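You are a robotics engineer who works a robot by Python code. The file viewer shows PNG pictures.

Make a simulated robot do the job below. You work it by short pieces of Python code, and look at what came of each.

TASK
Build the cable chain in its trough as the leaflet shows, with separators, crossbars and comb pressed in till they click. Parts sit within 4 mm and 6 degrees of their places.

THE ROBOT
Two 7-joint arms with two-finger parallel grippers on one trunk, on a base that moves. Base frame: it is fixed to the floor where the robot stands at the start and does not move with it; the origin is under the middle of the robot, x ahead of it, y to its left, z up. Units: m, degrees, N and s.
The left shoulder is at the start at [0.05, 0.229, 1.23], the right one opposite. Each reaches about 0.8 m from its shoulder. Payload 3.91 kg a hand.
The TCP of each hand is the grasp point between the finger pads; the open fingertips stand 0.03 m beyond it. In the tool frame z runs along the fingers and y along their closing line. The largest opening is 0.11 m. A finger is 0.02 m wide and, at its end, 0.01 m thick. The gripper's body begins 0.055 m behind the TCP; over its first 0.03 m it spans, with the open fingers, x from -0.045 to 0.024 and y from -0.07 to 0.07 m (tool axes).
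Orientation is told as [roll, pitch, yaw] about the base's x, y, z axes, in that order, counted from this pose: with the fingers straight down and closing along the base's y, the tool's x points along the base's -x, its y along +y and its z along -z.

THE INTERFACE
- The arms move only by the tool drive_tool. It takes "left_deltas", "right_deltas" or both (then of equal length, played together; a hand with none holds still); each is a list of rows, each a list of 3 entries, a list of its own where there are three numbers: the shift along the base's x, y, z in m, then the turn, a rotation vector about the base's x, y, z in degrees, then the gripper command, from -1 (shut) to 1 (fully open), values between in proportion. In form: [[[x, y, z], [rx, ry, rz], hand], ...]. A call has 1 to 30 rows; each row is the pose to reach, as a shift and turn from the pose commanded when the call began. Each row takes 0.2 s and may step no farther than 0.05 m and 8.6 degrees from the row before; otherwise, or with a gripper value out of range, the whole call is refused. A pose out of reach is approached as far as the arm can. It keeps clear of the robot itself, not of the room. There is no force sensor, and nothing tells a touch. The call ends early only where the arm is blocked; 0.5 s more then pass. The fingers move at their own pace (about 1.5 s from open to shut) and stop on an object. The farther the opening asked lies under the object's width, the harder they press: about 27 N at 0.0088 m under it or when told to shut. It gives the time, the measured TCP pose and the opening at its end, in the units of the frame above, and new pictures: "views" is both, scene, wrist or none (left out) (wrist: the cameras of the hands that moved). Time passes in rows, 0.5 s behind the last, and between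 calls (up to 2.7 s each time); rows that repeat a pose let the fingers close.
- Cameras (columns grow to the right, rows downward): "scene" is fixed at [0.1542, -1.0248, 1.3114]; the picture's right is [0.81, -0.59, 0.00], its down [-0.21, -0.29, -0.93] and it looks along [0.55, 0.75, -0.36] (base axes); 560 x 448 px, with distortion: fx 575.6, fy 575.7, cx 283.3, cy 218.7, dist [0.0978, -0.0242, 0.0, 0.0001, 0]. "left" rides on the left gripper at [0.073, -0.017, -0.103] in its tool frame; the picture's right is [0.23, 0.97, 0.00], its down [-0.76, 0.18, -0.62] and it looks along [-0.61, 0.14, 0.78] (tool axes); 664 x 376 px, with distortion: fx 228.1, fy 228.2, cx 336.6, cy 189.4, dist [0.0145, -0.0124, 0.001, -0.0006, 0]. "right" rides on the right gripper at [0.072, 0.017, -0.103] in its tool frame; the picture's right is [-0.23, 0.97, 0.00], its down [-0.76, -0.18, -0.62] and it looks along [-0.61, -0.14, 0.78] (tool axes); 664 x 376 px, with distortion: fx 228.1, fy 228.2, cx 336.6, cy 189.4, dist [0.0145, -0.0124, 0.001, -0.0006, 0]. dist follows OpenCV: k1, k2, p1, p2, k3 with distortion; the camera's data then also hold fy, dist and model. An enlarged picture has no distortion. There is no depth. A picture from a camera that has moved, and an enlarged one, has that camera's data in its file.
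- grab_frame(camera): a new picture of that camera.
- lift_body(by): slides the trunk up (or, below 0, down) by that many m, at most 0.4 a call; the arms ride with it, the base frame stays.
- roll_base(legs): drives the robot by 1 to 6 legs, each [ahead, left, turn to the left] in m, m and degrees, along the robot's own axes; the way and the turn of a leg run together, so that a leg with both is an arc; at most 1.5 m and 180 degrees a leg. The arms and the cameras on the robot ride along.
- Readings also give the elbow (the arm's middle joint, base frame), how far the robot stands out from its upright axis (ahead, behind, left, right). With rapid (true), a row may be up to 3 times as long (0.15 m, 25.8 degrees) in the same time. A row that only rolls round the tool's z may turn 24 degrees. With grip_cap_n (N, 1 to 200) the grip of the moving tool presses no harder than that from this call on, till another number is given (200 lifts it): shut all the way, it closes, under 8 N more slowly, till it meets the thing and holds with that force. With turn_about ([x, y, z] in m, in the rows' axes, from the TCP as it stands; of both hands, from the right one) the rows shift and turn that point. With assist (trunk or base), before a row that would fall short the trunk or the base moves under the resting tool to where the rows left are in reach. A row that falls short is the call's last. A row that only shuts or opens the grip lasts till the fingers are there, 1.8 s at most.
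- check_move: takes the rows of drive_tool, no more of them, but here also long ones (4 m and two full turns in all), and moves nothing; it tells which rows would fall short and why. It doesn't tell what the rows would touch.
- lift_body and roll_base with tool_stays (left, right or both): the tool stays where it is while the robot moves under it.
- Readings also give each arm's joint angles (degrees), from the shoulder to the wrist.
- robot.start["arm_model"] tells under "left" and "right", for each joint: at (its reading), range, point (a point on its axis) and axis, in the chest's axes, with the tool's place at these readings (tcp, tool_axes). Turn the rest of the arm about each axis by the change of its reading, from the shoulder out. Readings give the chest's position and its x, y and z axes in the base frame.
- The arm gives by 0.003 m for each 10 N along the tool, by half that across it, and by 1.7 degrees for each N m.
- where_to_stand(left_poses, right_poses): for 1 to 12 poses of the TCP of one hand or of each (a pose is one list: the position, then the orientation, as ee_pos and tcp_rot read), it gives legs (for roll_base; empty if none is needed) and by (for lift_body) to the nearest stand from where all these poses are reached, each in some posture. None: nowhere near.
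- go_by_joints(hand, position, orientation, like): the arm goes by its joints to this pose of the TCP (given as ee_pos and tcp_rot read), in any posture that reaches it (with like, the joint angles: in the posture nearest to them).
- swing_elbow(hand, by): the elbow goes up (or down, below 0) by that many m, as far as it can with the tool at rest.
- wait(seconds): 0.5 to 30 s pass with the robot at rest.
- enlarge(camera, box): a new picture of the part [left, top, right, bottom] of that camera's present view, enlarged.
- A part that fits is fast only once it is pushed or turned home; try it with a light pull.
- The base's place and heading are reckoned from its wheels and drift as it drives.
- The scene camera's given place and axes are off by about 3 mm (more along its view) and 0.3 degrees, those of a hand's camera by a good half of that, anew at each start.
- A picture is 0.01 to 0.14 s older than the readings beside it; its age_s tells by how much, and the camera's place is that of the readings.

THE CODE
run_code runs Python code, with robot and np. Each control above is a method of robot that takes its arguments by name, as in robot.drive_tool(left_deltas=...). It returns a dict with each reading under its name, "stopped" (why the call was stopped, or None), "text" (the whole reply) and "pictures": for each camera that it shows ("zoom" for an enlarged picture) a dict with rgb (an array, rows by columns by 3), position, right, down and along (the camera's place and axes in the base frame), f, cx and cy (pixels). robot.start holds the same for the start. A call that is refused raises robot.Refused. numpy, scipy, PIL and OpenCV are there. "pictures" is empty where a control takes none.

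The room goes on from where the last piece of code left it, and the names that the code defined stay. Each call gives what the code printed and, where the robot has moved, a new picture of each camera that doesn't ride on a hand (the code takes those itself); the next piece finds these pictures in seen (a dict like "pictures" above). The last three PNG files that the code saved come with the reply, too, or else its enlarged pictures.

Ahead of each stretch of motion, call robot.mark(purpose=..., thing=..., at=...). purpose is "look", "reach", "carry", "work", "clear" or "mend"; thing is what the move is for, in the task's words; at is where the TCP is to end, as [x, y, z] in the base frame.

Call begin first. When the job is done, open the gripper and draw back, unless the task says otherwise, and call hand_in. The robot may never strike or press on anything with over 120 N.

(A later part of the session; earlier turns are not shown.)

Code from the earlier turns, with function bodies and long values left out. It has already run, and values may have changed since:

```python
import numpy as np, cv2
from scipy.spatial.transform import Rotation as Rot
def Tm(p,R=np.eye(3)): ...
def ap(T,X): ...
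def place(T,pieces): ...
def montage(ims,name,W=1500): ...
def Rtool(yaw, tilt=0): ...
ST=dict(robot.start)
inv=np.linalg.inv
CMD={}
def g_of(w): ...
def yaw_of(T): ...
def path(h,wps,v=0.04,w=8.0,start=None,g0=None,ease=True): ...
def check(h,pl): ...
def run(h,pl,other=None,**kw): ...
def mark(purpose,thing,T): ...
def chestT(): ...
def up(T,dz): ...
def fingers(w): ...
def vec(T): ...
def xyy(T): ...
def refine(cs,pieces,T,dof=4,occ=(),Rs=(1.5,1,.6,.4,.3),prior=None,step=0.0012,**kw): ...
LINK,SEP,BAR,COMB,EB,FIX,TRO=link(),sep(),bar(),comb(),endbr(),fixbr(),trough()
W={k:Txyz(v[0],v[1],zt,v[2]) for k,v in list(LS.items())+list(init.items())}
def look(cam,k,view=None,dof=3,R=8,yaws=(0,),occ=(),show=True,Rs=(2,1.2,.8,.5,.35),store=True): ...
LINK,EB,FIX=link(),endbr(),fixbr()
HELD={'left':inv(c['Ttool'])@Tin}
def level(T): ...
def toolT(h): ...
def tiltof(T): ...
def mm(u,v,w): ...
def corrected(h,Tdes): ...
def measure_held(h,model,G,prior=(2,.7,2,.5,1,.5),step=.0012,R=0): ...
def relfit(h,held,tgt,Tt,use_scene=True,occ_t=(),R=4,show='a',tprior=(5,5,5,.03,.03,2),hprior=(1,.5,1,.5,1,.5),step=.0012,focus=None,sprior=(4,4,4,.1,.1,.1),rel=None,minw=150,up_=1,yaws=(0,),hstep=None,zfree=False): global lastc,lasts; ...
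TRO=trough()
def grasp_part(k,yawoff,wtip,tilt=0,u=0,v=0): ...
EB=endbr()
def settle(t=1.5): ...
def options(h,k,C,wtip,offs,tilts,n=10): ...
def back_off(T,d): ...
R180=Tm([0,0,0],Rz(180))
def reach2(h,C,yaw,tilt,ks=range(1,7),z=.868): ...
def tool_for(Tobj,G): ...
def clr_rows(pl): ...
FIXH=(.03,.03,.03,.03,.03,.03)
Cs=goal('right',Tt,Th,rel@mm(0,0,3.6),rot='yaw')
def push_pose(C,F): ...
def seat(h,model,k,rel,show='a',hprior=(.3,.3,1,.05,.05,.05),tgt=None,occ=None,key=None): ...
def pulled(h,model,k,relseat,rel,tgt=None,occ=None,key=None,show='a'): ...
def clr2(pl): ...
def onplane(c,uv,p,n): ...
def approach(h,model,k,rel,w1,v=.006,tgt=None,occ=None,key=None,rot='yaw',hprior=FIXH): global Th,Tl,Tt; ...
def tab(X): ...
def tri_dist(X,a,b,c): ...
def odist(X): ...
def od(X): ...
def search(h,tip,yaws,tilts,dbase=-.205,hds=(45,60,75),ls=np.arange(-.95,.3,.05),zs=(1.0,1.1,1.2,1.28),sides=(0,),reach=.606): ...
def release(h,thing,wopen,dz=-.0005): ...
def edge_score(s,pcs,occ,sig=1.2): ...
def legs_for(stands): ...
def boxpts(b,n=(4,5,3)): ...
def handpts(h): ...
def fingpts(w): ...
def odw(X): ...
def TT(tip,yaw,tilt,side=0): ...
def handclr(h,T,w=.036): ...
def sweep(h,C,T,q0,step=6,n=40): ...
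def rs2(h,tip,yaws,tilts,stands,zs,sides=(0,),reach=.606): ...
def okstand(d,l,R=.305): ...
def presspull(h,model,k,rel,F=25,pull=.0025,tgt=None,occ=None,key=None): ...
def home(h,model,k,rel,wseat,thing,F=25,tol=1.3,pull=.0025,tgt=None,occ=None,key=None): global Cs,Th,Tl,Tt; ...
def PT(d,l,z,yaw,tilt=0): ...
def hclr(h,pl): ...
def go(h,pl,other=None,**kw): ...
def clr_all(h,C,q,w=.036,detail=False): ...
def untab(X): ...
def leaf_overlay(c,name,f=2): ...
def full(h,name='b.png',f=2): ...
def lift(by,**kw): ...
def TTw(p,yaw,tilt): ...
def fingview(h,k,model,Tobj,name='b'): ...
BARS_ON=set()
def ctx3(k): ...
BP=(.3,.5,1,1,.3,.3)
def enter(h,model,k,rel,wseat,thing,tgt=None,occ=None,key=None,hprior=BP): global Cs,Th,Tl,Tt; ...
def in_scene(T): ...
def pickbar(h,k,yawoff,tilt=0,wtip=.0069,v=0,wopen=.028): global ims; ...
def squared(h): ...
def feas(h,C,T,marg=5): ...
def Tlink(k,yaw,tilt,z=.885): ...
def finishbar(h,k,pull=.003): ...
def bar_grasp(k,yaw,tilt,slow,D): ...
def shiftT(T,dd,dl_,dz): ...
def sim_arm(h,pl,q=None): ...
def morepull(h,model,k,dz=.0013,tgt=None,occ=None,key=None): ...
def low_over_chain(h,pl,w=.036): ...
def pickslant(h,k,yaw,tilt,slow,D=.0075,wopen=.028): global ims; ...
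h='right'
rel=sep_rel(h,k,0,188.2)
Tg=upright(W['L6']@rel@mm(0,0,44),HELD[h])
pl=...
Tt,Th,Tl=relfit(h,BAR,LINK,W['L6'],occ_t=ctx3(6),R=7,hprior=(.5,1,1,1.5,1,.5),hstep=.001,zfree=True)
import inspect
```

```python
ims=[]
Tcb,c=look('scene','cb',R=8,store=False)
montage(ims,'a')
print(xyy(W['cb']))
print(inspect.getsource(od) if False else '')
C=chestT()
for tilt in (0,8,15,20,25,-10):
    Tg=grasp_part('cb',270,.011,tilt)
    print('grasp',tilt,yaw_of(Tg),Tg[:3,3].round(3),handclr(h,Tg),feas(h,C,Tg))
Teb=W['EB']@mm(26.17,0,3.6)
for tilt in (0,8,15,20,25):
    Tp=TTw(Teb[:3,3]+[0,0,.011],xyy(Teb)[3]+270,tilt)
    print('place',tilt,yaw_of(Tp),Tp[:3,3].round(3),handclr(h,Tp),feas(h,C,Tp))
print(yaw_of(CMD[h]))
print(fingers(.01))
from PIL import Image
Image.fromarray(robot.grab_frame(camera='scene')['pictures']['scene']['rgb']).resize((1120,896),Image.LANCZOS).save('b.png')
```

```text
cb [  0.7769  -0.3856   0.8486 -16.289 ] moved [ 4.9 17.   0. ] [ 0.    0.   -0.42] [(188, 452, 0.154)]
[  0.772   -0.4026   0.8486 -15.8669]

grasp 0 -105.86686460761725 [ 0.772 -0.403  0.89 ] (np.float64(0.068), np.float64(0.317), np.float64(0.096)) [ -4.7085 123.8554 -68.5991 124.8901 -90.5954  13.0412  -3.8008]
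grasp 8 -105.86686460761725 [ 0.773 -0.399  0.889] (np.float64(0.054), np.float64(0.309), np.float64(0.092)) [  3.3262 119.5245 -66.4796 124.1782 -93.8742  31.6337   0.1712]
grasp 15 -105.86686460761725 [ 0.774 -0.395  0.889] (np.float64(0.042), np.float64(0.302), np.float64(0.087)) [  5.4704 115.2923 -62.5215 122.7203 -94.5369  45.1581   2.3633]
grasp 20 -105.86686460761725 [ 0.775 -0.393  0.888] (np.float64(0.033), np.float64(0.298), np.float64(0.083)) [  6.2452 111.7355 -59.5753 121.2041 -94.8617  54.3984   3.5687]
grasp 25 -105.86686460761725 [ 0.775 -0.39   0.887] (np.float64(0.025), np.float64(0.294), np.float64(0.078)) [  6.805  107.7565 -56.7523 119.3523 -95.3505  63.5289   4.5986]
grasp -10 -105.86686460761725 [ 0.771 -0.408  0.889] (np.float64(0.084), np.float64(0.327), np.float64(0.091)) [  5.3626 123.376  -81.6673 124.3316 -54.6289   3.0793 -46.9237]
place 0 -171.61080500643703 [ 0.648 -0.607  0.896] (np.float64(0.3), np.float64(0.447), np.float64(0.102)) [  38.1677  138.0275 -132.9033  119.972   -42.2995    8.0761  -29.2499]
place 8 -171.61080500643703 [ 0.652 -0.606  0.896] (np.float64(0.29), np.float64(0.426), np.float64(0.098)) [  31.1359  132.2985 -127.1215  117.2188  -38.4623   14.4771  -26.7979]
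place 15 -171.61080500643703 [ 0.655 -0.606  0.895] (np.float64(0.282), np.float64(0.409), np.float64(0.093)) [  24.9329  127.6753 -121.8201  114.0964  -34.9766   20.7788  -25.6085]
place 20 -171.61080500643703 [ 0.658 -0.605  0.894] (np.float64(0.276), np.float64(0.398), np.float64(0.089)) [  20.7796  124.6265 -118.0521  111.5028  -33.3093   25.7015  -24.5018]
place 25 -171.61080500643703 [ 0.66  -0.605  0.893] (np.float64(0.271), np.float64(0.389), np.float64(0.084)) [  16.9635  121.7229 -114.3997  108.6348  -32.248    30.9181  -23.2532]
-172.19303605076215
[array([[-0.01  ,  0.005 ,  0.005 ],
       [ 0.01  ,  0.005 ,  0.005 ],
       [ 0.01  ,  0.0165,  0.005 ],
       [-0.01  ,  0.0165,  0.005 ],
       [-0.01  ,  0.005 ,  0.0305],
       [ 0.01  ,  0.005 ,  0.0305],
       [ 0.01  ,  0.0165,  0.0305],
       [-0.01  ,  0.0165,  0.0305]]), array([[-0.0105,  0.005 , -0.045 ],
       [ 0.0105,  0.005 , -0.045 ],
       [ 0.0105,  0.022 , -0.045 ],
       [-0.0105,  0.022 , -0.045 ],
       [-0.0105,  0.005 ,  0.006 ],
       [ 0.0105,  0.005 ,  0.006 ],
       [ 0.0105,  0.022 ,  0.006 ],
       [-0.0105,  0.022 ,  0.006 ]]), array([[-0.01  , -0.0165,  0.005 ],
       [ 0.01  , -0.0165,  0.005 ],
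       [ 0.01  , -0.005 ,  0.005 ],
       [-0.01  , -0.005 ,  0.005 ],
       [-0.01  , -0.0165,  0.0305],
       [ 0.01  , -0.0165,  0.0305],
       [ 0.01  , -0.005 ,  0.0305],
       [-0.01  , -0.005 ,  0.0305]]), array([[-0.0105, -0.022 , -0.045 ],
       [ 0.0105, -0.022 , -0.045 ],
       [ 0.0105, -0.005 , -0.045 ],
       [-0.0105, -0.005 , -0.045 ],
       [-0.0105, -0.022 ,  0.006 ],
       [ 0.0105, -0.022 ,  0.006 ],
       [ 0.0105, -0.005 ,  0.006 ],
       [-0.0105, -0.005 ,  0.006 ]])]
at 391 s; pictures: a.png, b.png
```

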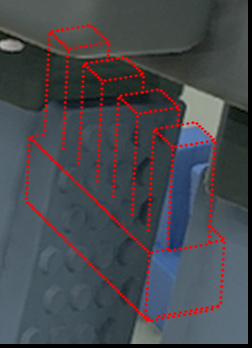

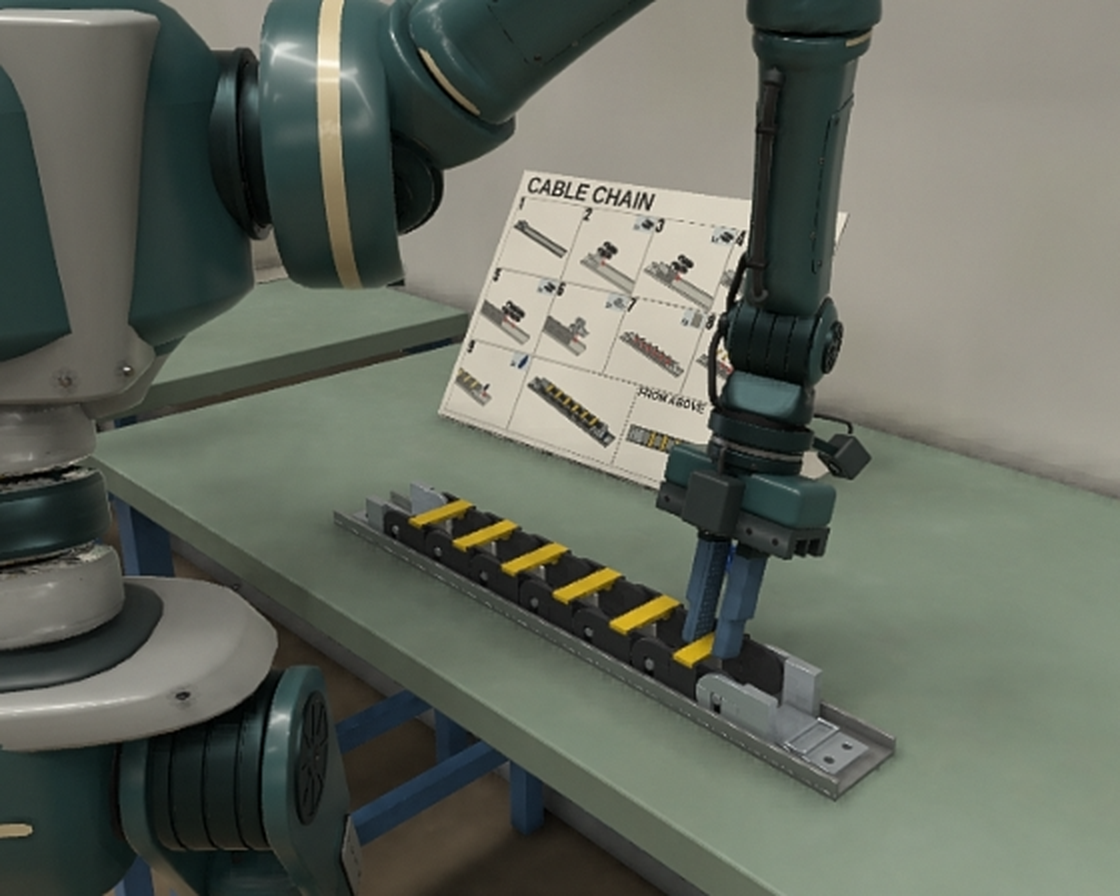

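```python
BARS_ON.add(6)
TILT=10;WT=.0127
Tg=grasp_part('cb',270,WT,TILT);Thv=back_off(Tg,.03)
Cd=up(Cs,-.0005)
Tu=back_off(Cd,.03)
pl=path(h,[dict(T=Tu,g=g_of(.028),v=.02),dict(T=Thv,g=g_of(.03),v=.035)],start=Cd,g0=g_of(.028))
print(len(pl),hclr(h,pl),sim_arm(h,pl))
print(Tu[:3,3],Thv[:3,3],[round(float((ap(T,np.array([0,0,.03]))[2]-.8486)*1000)) for T,g in pl])
print(check(h,pl))
```

```text
13 0.063 [0.172, 0.186, 0.186, 0.186, 0.186, 0.185, 0.183, 0.181, 0.171, 0.156, 0.142, 0.129, 0.122]
[ 0.6498 -0.5208  0.9408] [ 0.7748 -0.3926  0.9204] [49, 63, 63, 63, 62, 61, 59, 57, 54, 51, 48, 44, 42]
every row is in reach
at 391 s; pictures: scene
```

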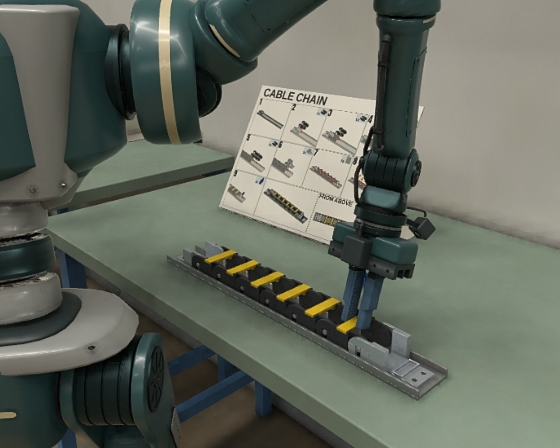

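```python
Cd=release('right','crossbar',.028)
mark('reach','comb',Tg)
go(h,pl);settle(1.2)
ims=[]
T1,c=look(h,'cb',R=8)
T2,c2=look('scene','cb',R=8,store=False)
montage(ims,'a');full(h)
print(yaw_of(CMD[h]),ST[h+'_joint angles'])
```

```text
right t=391.7 pos [ 0.6406 -0.522   0.9137] err [-1.  -0.1  1.7] [-0.11  0.07 -0.08] w 0.0279 q [32.5, 135.0, -112.9, 130.0, -75.8, 29.5, 20.9] elb [0.6247, -0.5576, 1.3869] chest 1.2159
right t=394.7 pos [ 0.7742 -0.3911  0.9224] err [-0.6  1.5  2. ] [-0.12 -0.07  0.08] w 0.0291 q [27.7, 119.4, -75.2, 126.5, -93.3, 50.4, -3.5] elb [0.699, -0.5343, 1.339] chest 1.2156
cb [  0.7728  -0.4009   0.8486 -15.9592] moved [0.8 1.6 0. ] [ 0.    0.   -0.09] [(477, 481, 0.064)]
cb [  0.7711  -0.4048   0.8486 -15.854 ] moved [-1.7 -3.9  0. ] [0.   0.   0.11] [(484, 494, 0.094)]
-105.86686460761722 [27.7, 119.5, -75.3, 126.5, -93.3, 50.3, -3.4]
at 396 s; pictures: scene, a.png, b.png
```

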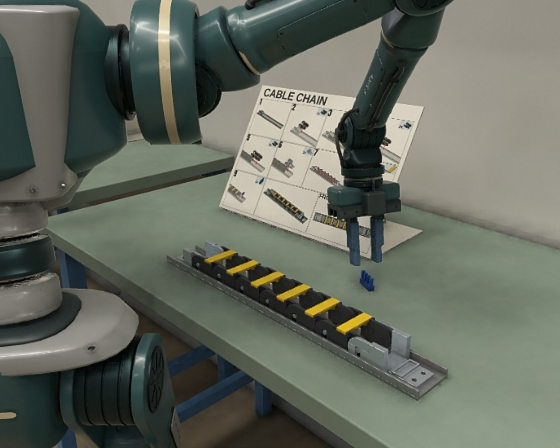

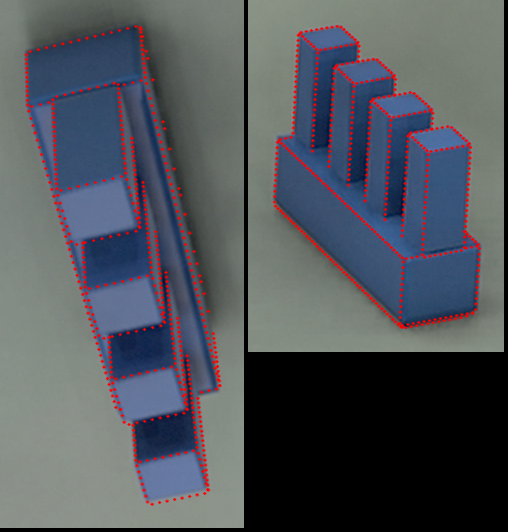

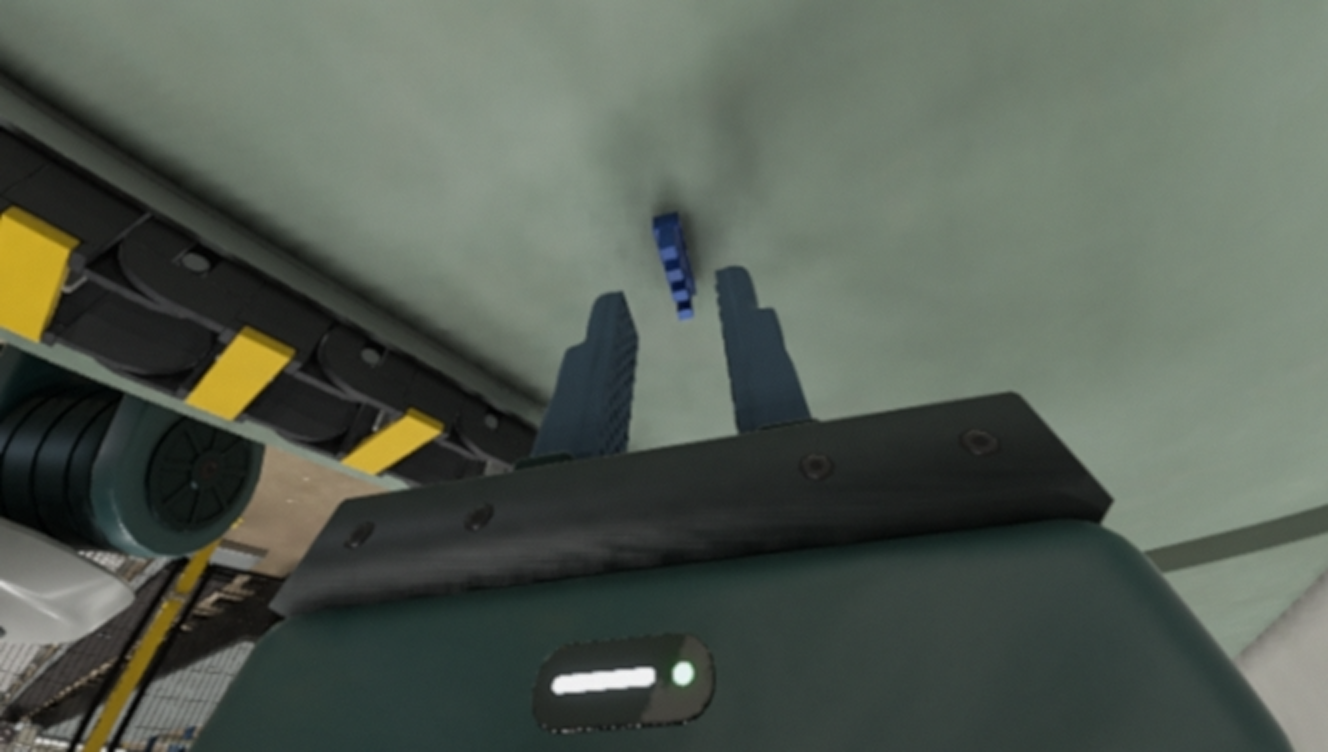

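```python
T6,info=refine(c,COMB,T1,6,prior=(5,5,5,.03,.03,2),Rs=(1.5,1,.6,.4,.3),step=.0007)
print(xyy(T6),((T6-T1)[:3,3]*1000).round(2),info)
Tl=toolT(h);print((Tl[:3,3]-CMD[h][:3,3])*1000, np.degrees(Rot.from_matrix(Tl[:3,:3]@CMD[h][:3,:3].T).as_rotvec()))
print(FIXH,BP)
im=fingview(h,'cb',COMB,T6)
montage([im],'a')
```

```text
[  0.7725  -0.4015   0.8474 -15.8649] [-0.31 -0.6  -1.17] [(519, 531, 0.076)]
[0.6836 2.9105 1.0528] [-0.0191 -0.2166 -0.055 ]
(T)
(0.03, 0.03, 0.03, 0.03, 0.03, 0.03) (0.3, 0.5, 1, 1, 0.3, 0.3)
[(266, 273, 0.099)]
at 396 s; pictures: a.png
```

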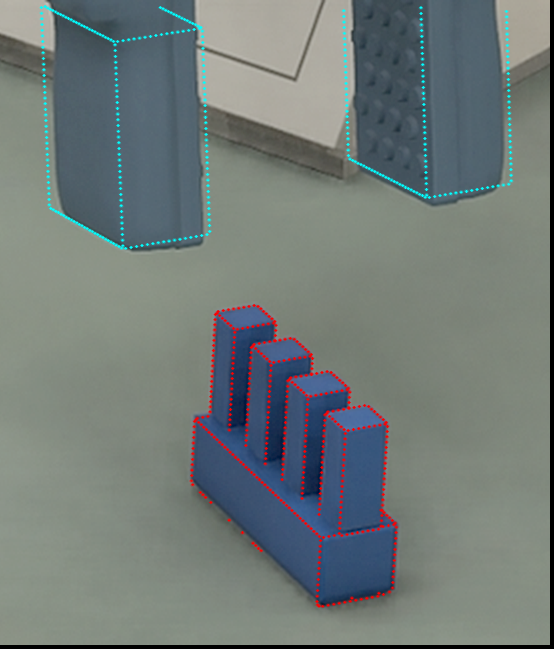

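```python
W['cb']=T6;WT=.013
Tg=grasp_part('cb',270,WT,TILT);Cg=corrected(h,Tg)
mark('reach','comb',Cg)
go(h,path(h,[dict(T=Cg,g=g_of(.018),v=.012)]));settle(.8)
Tl=toolT(h)
ims=[];T1,c=look(h,'cb',R=3,store=False)
T6,info=refine(c,COMB,T1,6,prior=(5,5,5,.03,.03,2),Rs=(1.5,1,.6,.4,.3),step=.0007);print(info)
print('tip in comb frame',(ap(inv(T6)@Tl,np.array([0,0,.03]))*1000).round(2), yaw_of(Tl)-xyy(T6)[3])
ims.append(fingview(h,'cb',COMB,T6));montage(ims,'a')
```

```text
right t=397.3 pos [ 0.7722 -0.3975  0.8904] err [-1.1  1.9  1.5] [-0.05 -0.19 -0.16] w 0.018 q [25.8, 115.3, -78.8, 124.3, -98.4, 46.3, -0.2] elb [0.7117, -0.5282, 1.3222] chest 1.2155
cb [  0.7702  -0.4011   0.8474 -15.892 ] moved [-2.4  0.4 -0. ] [-0.    0.   -0.03] [(460, 460, 0.089)]
[(440, 443, 0.073)]
tip in comb frame [-1.04 -0.87 12.21] -90.11422441853243
[(211, 220, 0.102)]
at 398 s; pictures: scene, a.png
```

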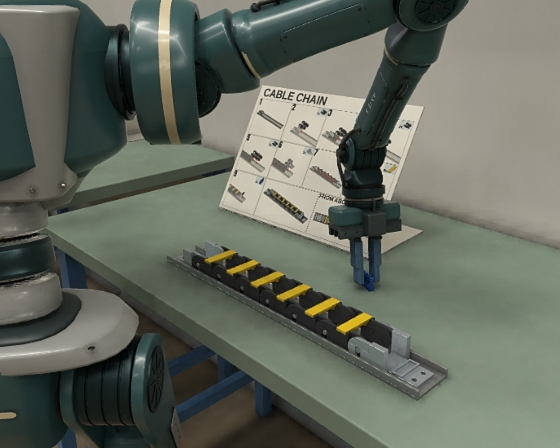

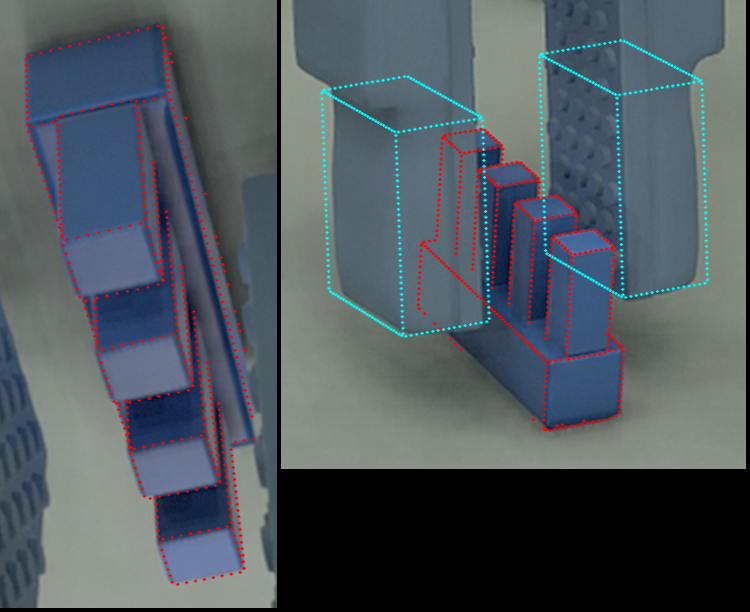

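```python
W['cb']=T6
Tg=grasp_part('cb',270,.013,TILT);Cg=corrected(h,Tg);print((Cg[:3,3]-CMD[h][:3,3])*1000)
run(h,[(Cg,g_of(.018)),(Cg,-1),(Cg,-1)]);settle(.6)
print(ST[h+'_gripper_width'])
G=inv(Tg)@level(W['cb'])
im=measure_held(h,COMB,G,R=2);montage([im,fingview(h,'cb',COMB,toolT(h)@HELD[h])],'a')
Th=toolT(h)@HELD[h];print(tiltof(Th),(ap(inv(HELD[h]),np.array([0,0,.03]))*1000).round(2))
```

```text
[1.2831 0.5613 0.7828]
right t=399.1 pos [ 0.7734 -0.3967  0.8916] err [-1.1  2.2  1.9] [-0.12 -0.07  0.01] w 0.0054 q [25.8, 115.4, -78.5, 124.1, -98.0, 46.5, -0.8] elb [0.7117, -0.5282, 1.3222] chest 1.2155
0.0054
held [-0.17 -0.89 -0.91 -0.   -0.84 -0.24] [(85, 87, 0.071)]
[(144, 147, 0.093)]
[ 0.11 -1.02] [ 0.37  0.89 13.91]
at 400 s; pictures: scene, a.png
```

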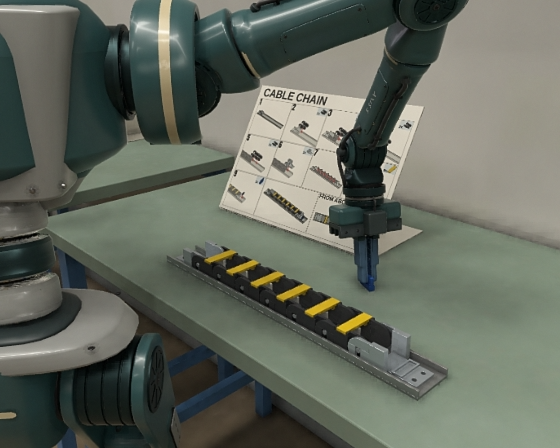

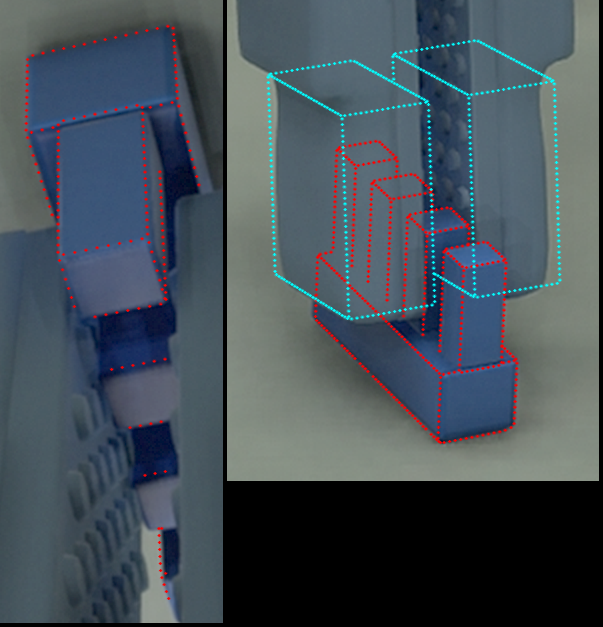

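```python
squared(h)
Hc=HELD[h].copy()
Ypl=xyy(W['EB'])[3]+270
Rpl=Rtool(Ypl,TILT);Thp=Tm([0,0,0],Rpl)@Hc
rel=mm(26.17,0,0)
if W['EB'][:3,0]@Thp[:3,0]<0: rel=rel@R180
def at_w(w):
    T=level(W['EB'])@rel@mm(0,0,w);return Tm(T[:3,3]-Rpl@Hc[:3,3],Rpl)
print(vec(inv(level(W['EB'])@rel)@at_w(3.6)@Hc).round(2))
pl=path(h,[dict(T=up(CMD[h],.03),v=.02),dict(T=at_w(50),v=.035),dict(T=at_w(22),v=.014)])
print(len(pl),hclr(h,pl),min(sim_arm(h,pl)))
for T,g in pl: print((ap(inv(level(W['EB'])),(T@Hc)[:3,3])*1000).round(0),end=' ')
print(check(h,pl+[(at_w(3.6),-1),(at_w(-4),-1)]))
```

```text
[-0.    0.    3.6  -0.01  0.   -0.  ]
15 0.057 0.116
[-156.  153.    9.] [-156.  153.   25.] [-149.  147.   31.] [-131.  132.   35.] [-110.  115.   39.] [-89.  97.  42.] [-68.  79.  44.] [-47.  62.  45.] [-27.  44.  47.] [-6. 27. 48.] [14. 10. 49.] [25.  1. 50.] [26.  0. 46.] [26.  0. 31.] [26.  0. 22.] every row is in reach
at 400 s; pictures: scene
```

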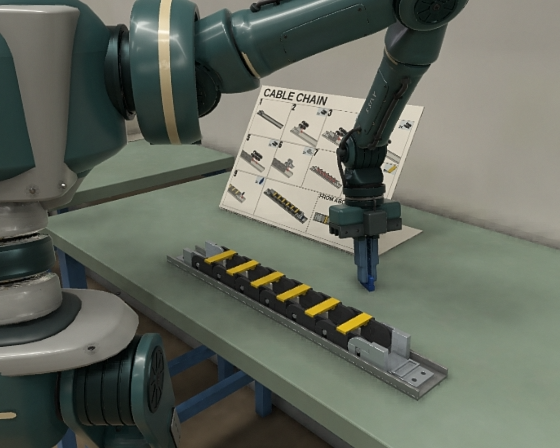

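```python
pl=path(h,[dict(T=up(CMD[h],.04),v=.02),dict(T=at_w(55),v=.035),dict(T=at_w(22),v=.014)])
mark('carry','comb',at_w(3.6))
go(h,pl);settle(1.3)
OCB=place(mm(-420,0,0),TRO)+place(mm(-60,0,0),LINK)+place(mm(-60,0,3.6),SEP)+place(mm(-60,0,24.85),BAR[:1])
Tt,Th,Tl=relfit(h,COMB,EB,W['EB'],occ_t=OCB,R=6,hprior=(.3,.7,1,.5,.3,.3),hstep=.0007,zfree=True,show='a')
print('REL',vec(inv(Tt@rel)@Th).round(2),tiltof(Tt),tiltof(Th))
full(h)
```

```text
right t=403.3 pos [ 0.6522 -0.6034  0.9174] err [-1.4  2.9  0.5] [ 0.08  0.11 -0.01] w 0.0054 q [32.8, 137.6, -123.7, 118.4, -49.5, 22.4, -16.9] elb [0.613, -0.5596, 1.3961] chest 1.2156
los 0.75 35.4
fit [(141, 157, 0.065), (588, 653, 0.091), (204, 218, 0.085), (733, 862, 0.071)] 
 hand only [25.    1.81 21.    0.04 -0.2   0.86] 
 both      [24.78  2.11 21.57 -0.06 -0.03  0.44]  slip [-0.3  -0.23 -0.21 -0.1  -0.22 -0.25] 
 target [  0.6419  -0.5797   0.8503 -82.2166]
REL [-1.39  2.11 21.57 -0.06 -0.03  0.44] [ 0.06 -0.07] [ 0.  -0.1]
at 405 s; pictures: scene, a.png, b.png
```

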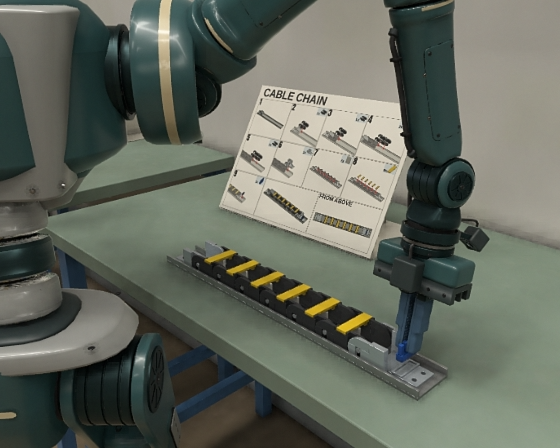

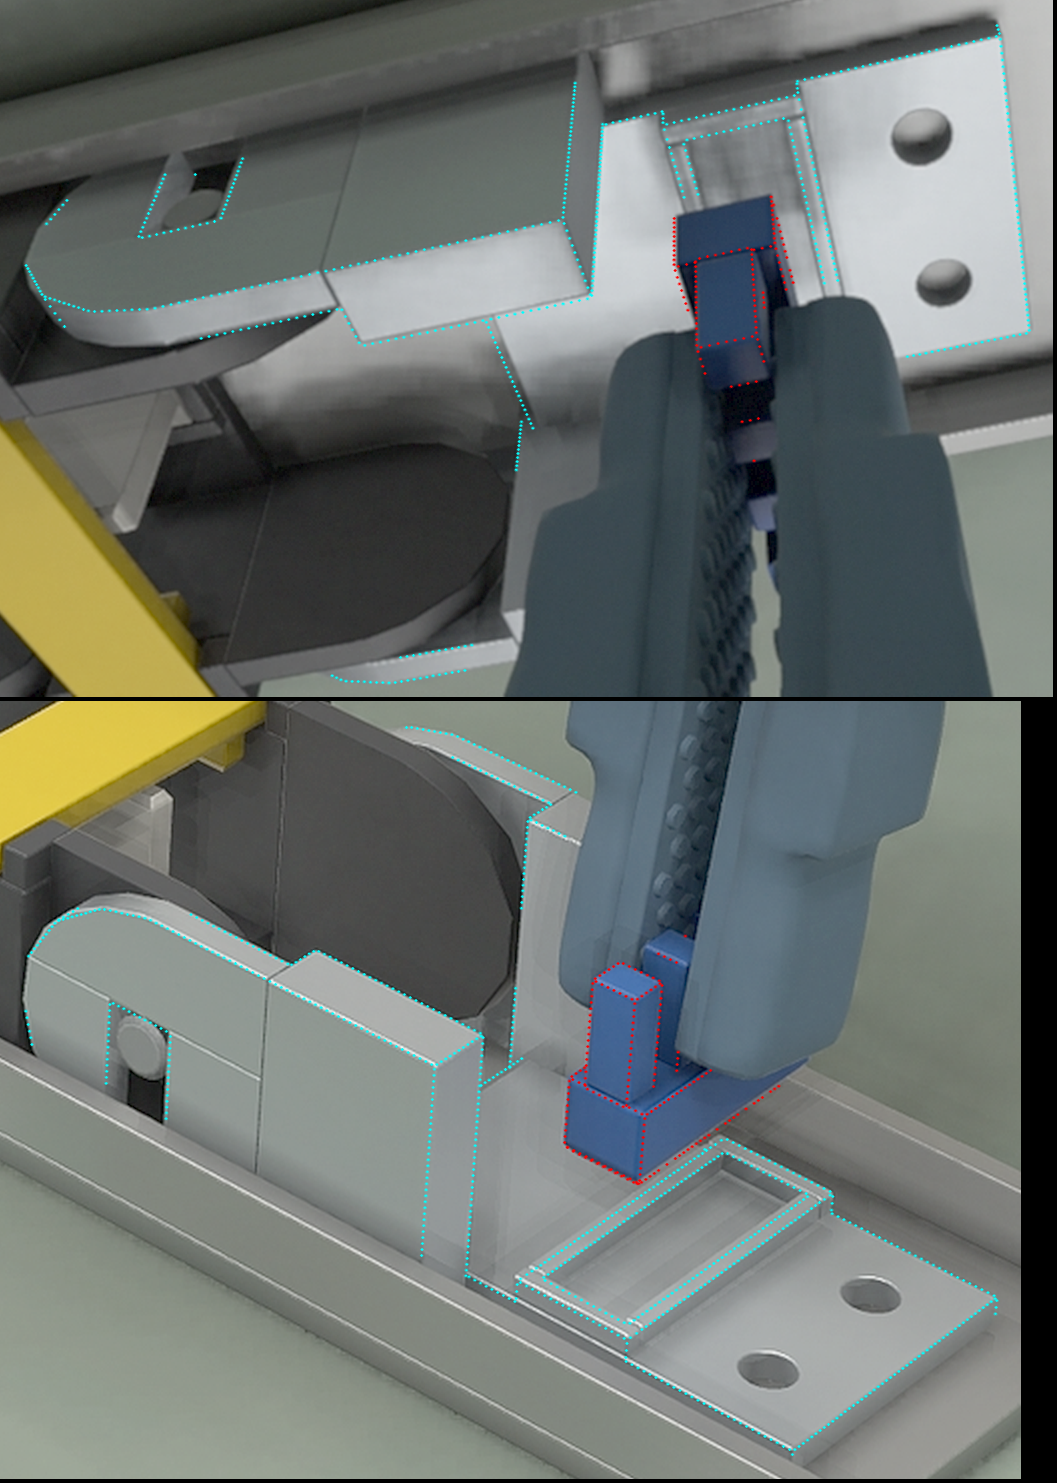

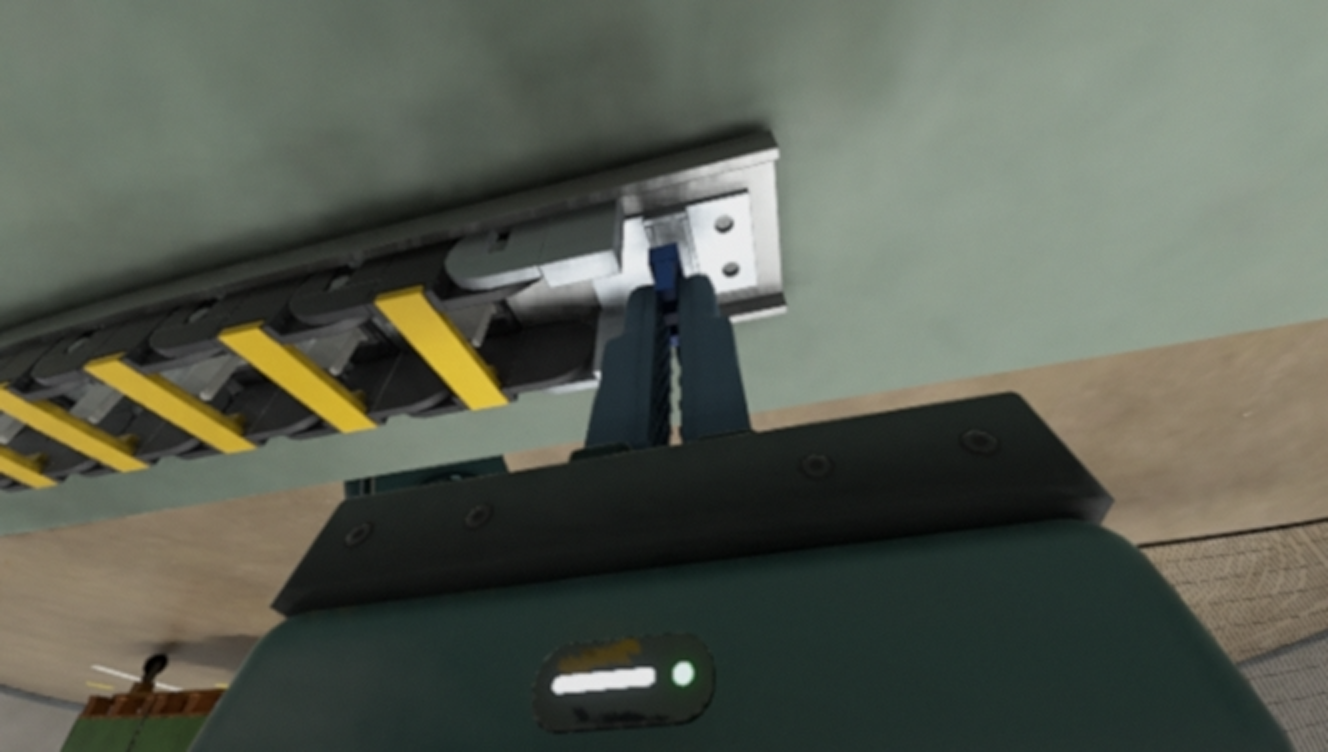

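```python
approach(h,COMB,7,rel,8.3,v=.005,tgt=EB,occ=OCB,key='EB',hprior=(.2,.3,.3,.3,.2,.2))
```

```text
step [ -1.9  -1.7 -13.3]
right t=405.6 pos [ 0.6521 -0.6063  0.9057] err [0.4 1.7 2.1] [ 0.2   0.03 -0.09] w 0.0054 q [34.0, 135.5, -125.7, 117.3, -49.4, 20.7, -16.6] elb [0.6201, -0.5649, 1.3837] chest 1.2156
los 1.0 25.7
fit [(133, 154, 0.09), (546, 613, 0.08), (196, 220, 0.08), (649, 726, 0.076)] 
 hand only [26.91 -0.64  8.76  0.1  -0.19  0.  ] 
 both      [26.94 -0.62  9.56 -0.19 -0.06  0.08]  slip [ 0.08 -0.22  0.38 -0.18 -0.08  0.13] 
 target [  0.6422  -0.5798   0.8517 -82.3567]
  REL [ 0.77 -0.62  9.56 -0.19 -0.06  0.08] tilt [ 0.14 -0.13]
at 406 s; pictures: scene, a.png
```

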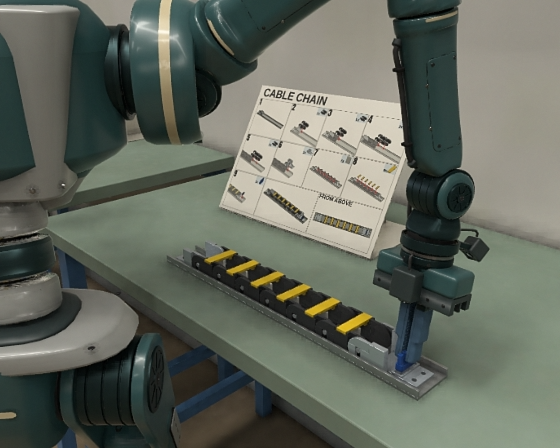

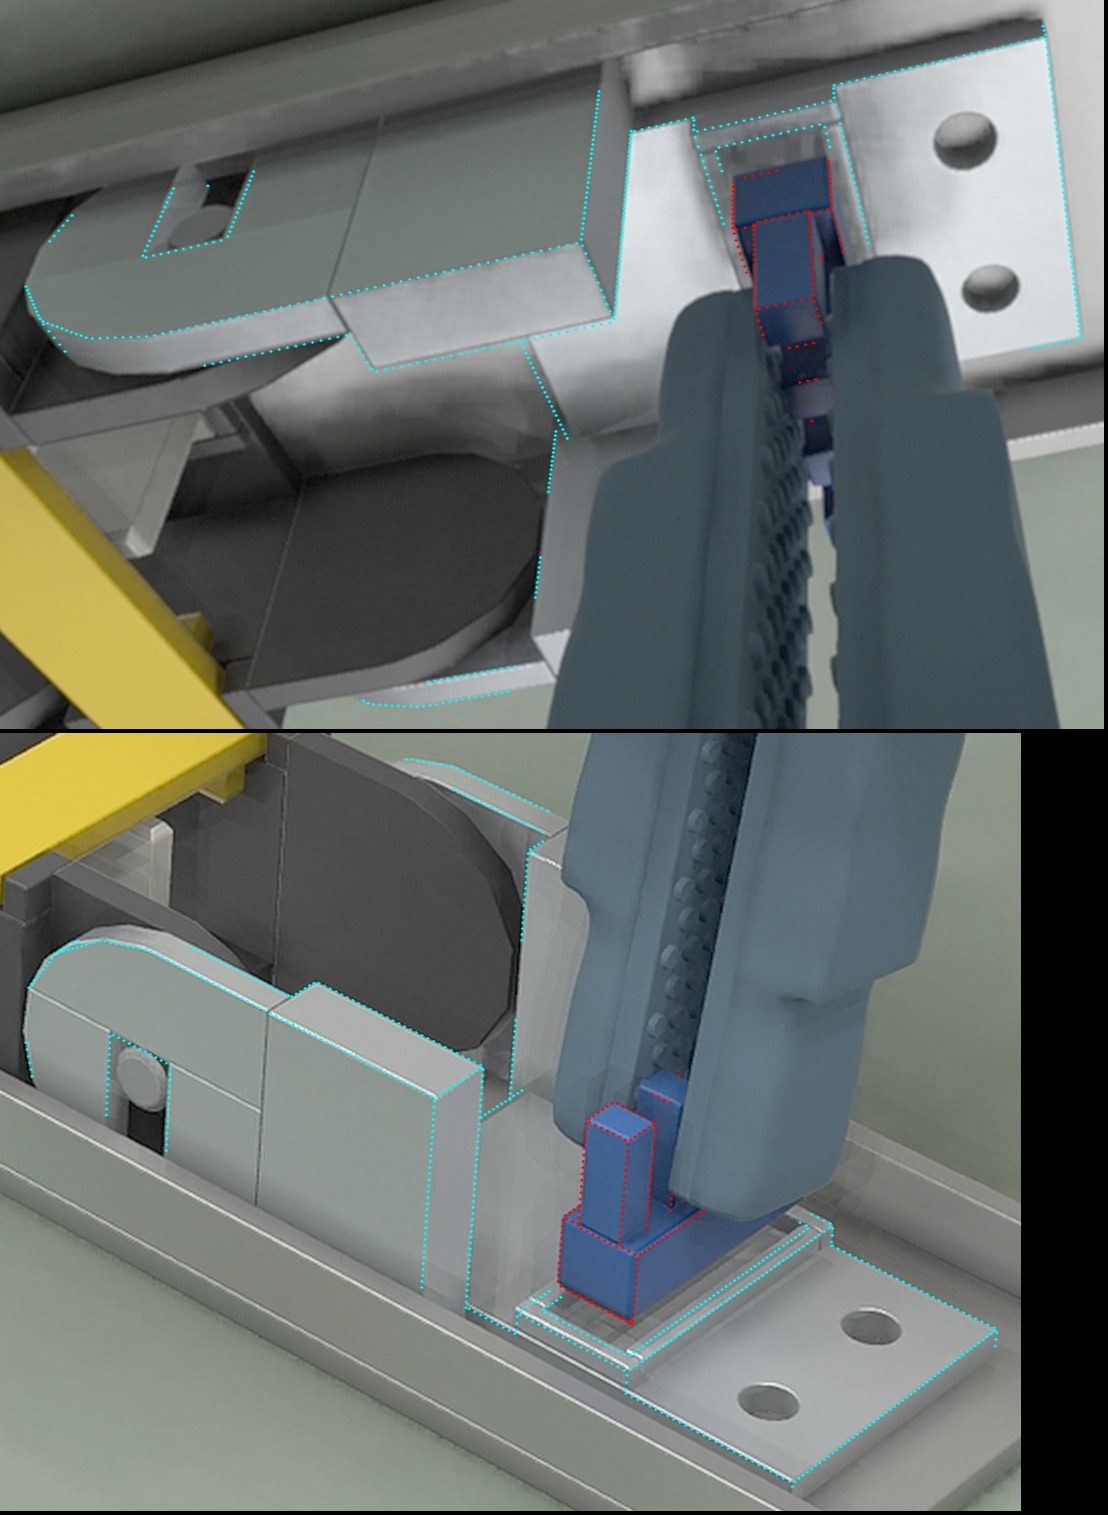

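```python
r=enter(h,COMB,7,rel,3.6,'comb',tgt=EB,occ=OCB,key='EB',hprior=(.3,.5,1,.5,.3,.3))
```

```text
step [ 0.5  0.8 -6. ]
right t=407.2 pos [ 0.653  -0.6064  0.8989] err [0.7 0.8 2.8] [0.08 0.11 0.01] w 0.0054 q [34.1, 134.1, -126.2, 116.8, -49.4, 19.8, -16.1] elb [0.6274, -0.5651, 1.377] chest 1.2157
los 1.25 30.4
fit [(119, 128, 0.094), (523, 592, 0.078), (150, 153, 0.086), (614, 668, 0.07)] 
 hand only [25.97 -0.91  2.72 -0.56 -0.34  0.49] 
 both      [26.   -0.42  3.72 -0.67 -0.11  0.49]  slip [ 0.03 -0.11  0.08 -0.32 -0.01  0.19] 
 target [  0.6425  -0.581    0.8513 -82.5989]
  REL [-0.17 -0.42  3.72 -0.67 -0.11  0.49] tilt [ 0.17 -0.17]
at 407 s; pictures: scene, a.png
```

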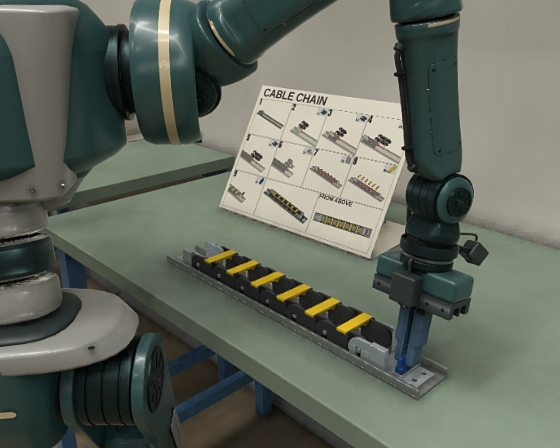

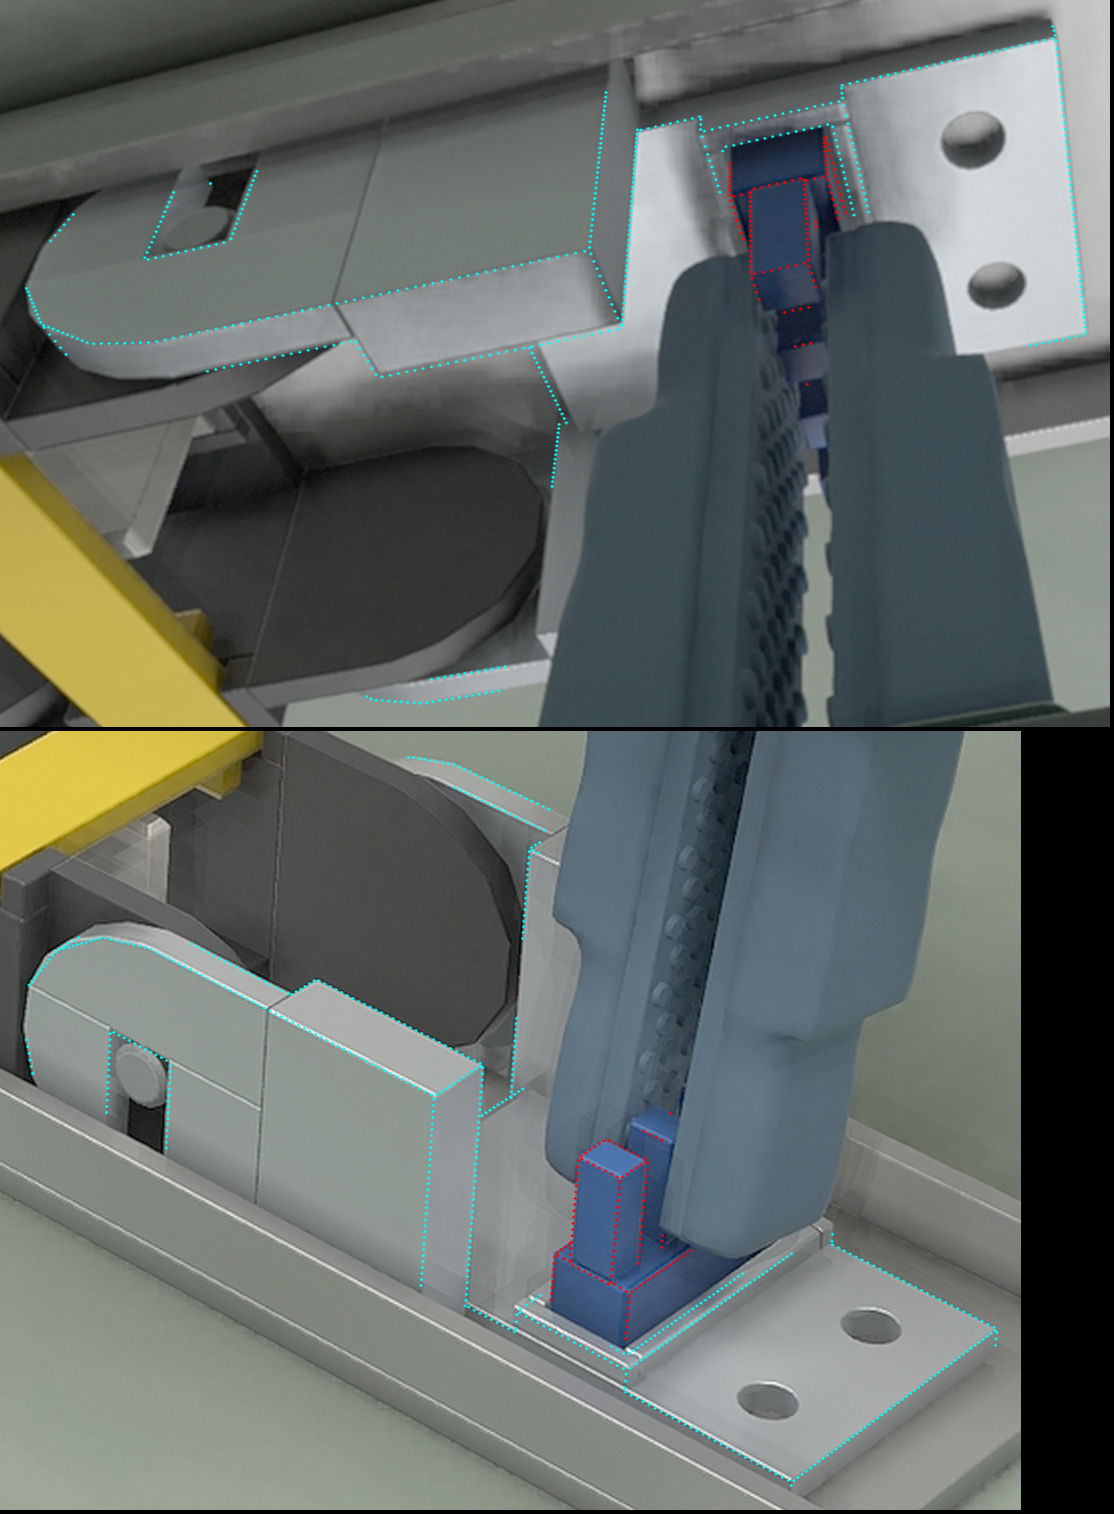

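```python
a=presspull(h,COMB,7,rel,F=28,pull=.003,tgt=EB,occ=OCB,key='EB')
```

```text
right t=409.3 pos [ 0.6521 -0.6057  0.9015] err [-0.2  1.5  0.9] [0.1  0.01 0.01] w 0.0054 q [33.6, 134.4, -125.8, 117.1, -49.2, 19.8, -16.2] elb [0.6212, -0.565, 1.3801] chest 1.2154
los 1.0 30.1
fit [(116, 130, 0.089), (512, 600, 0.062), (149, 153, 0.1), (620, 676, 0.071)] 
 hand only [25.95 -0.76  2.89 -0.49 -0.18  0.34] 
 both      [26.02 -0.21  3.76 -0.34 -0.12  0.19]  slip [-0.04  0.03  0.05  0.    0.01  0.03] 
 target [  0.6418  -0.58     0.8539 -82.4334]
  REL [-0.15 -0.21  3.76 -0.34 -0.12  0.19] link lifted 2.6 [ 0.2  -0.23]
  link moved in scene frame [0.   0.   2.44]
at 409 s; pictures: scene, b.png
```

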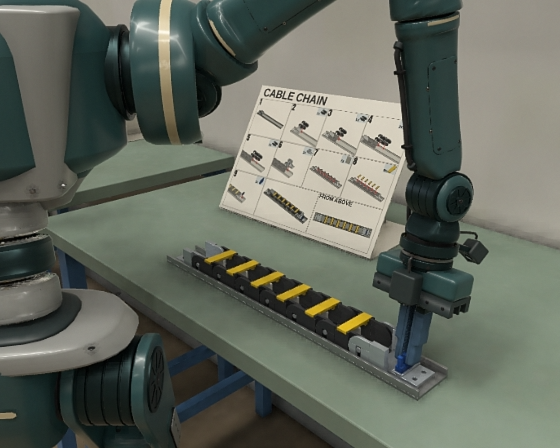

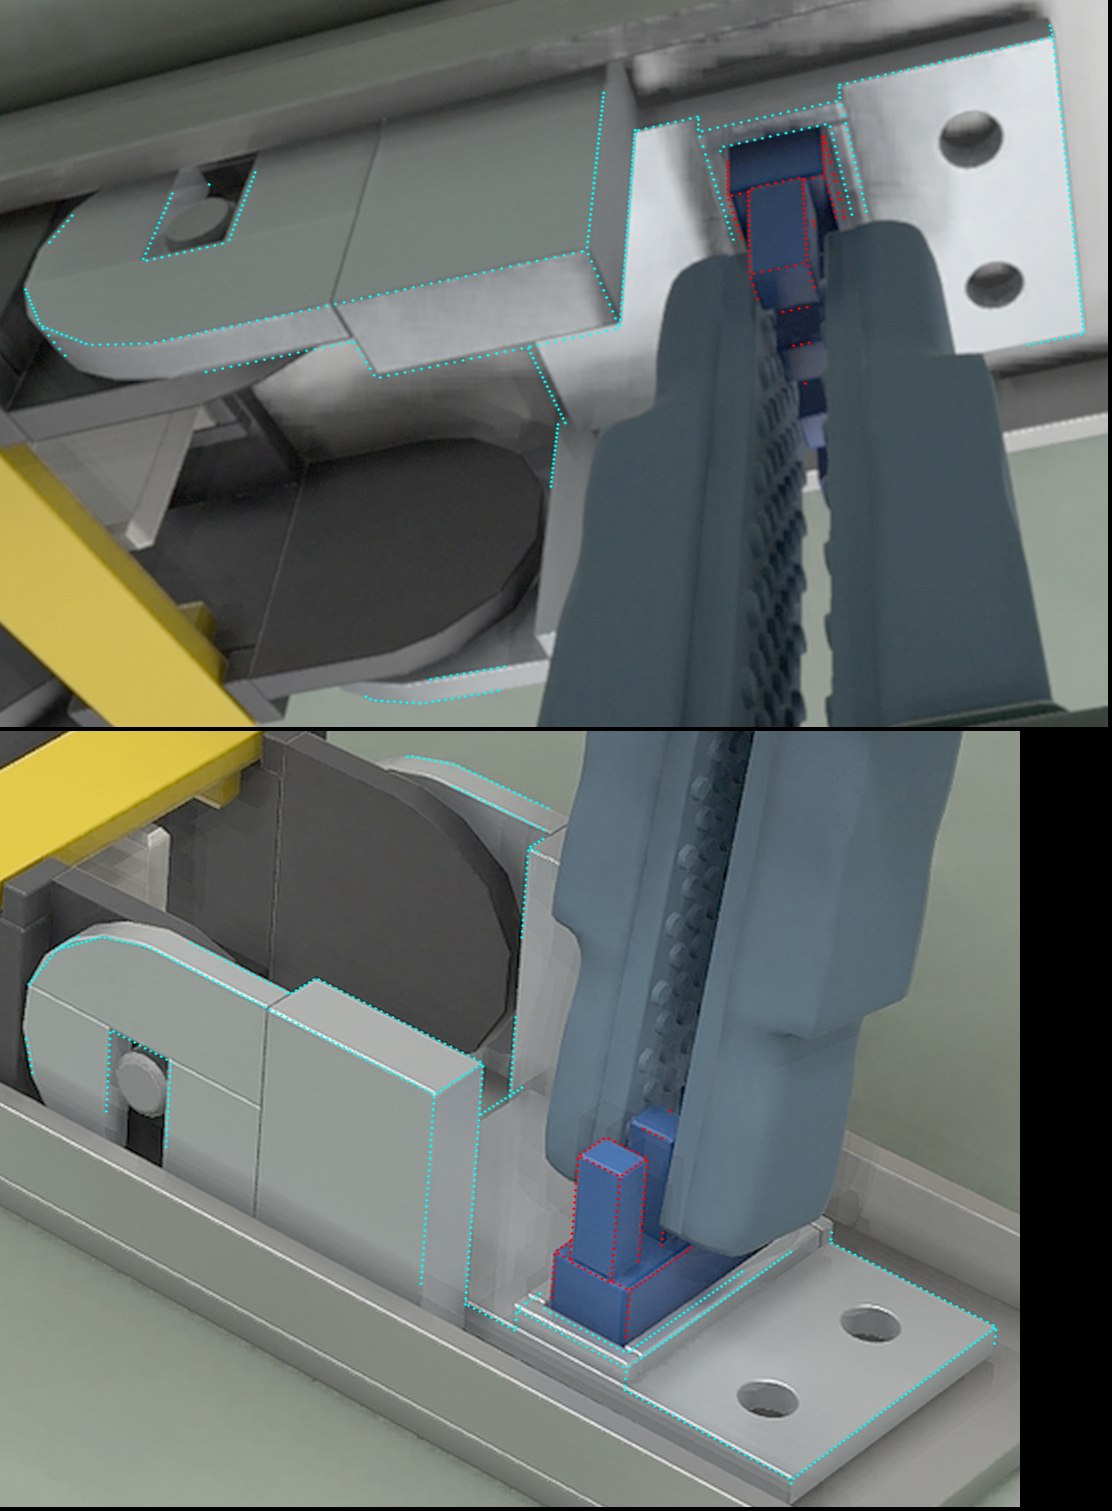

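```python
Cd=up(Cs,-.001)
T1=back_off(Cd,.045);T2=shiftT(back_off(Cd,.13),0,.06,0)
pl=path(h,[dict(T=T1,g=g_of(.02),v=.018),dict(T=T2,g=g_of(.06),v=.035)],start=Cd,g0=g_of(.02))
print(len(pl),hclr(h,pl),min(sim_arm(h,pl)),T2[:3,3],tab(T2[:3,3][None]),tab(Cd[:3,3][None]));t=check(h,pl);print(t)
if 'every row' in t:
    Cd=release(h,'comb',.02,dz=-.001)
    mark('clear','comb',T2);run(h,pl);settle(1.0)
    full(h)
```

```text
7 0.276 0.153 [ 0.6661 -0.5447  1.0247] [[ 0.144  -0.6305  1.0247]] [[ 0.1215 -0.6903  0.8966]]
every row is in reach
right t=410.2 pos [ 0.6518 -0.6052  0.8967] err [-0.5  2.   0.1] [0.08 0.11 0.01] w 0.0204 q [33.8, 133.6, -126.2, 116.8, -49.2, 19.2, -16.0] elb [0.625, -0.5667, 1.3774] chest 1.2155
right t=412.4 pos [ 0.6642 -0.5425  1.0256] err [-1.9  2.2  0.9] [-0.33  0.26  0.08] w 0.0598 q [-26.1, 146.8, -102.2, 131.4, 43.5, 36.1, -92.9] elb [0.7066, -0.3437, 1.4408] chest 1.2176
at 413 s; pictures: scene, b.png
```

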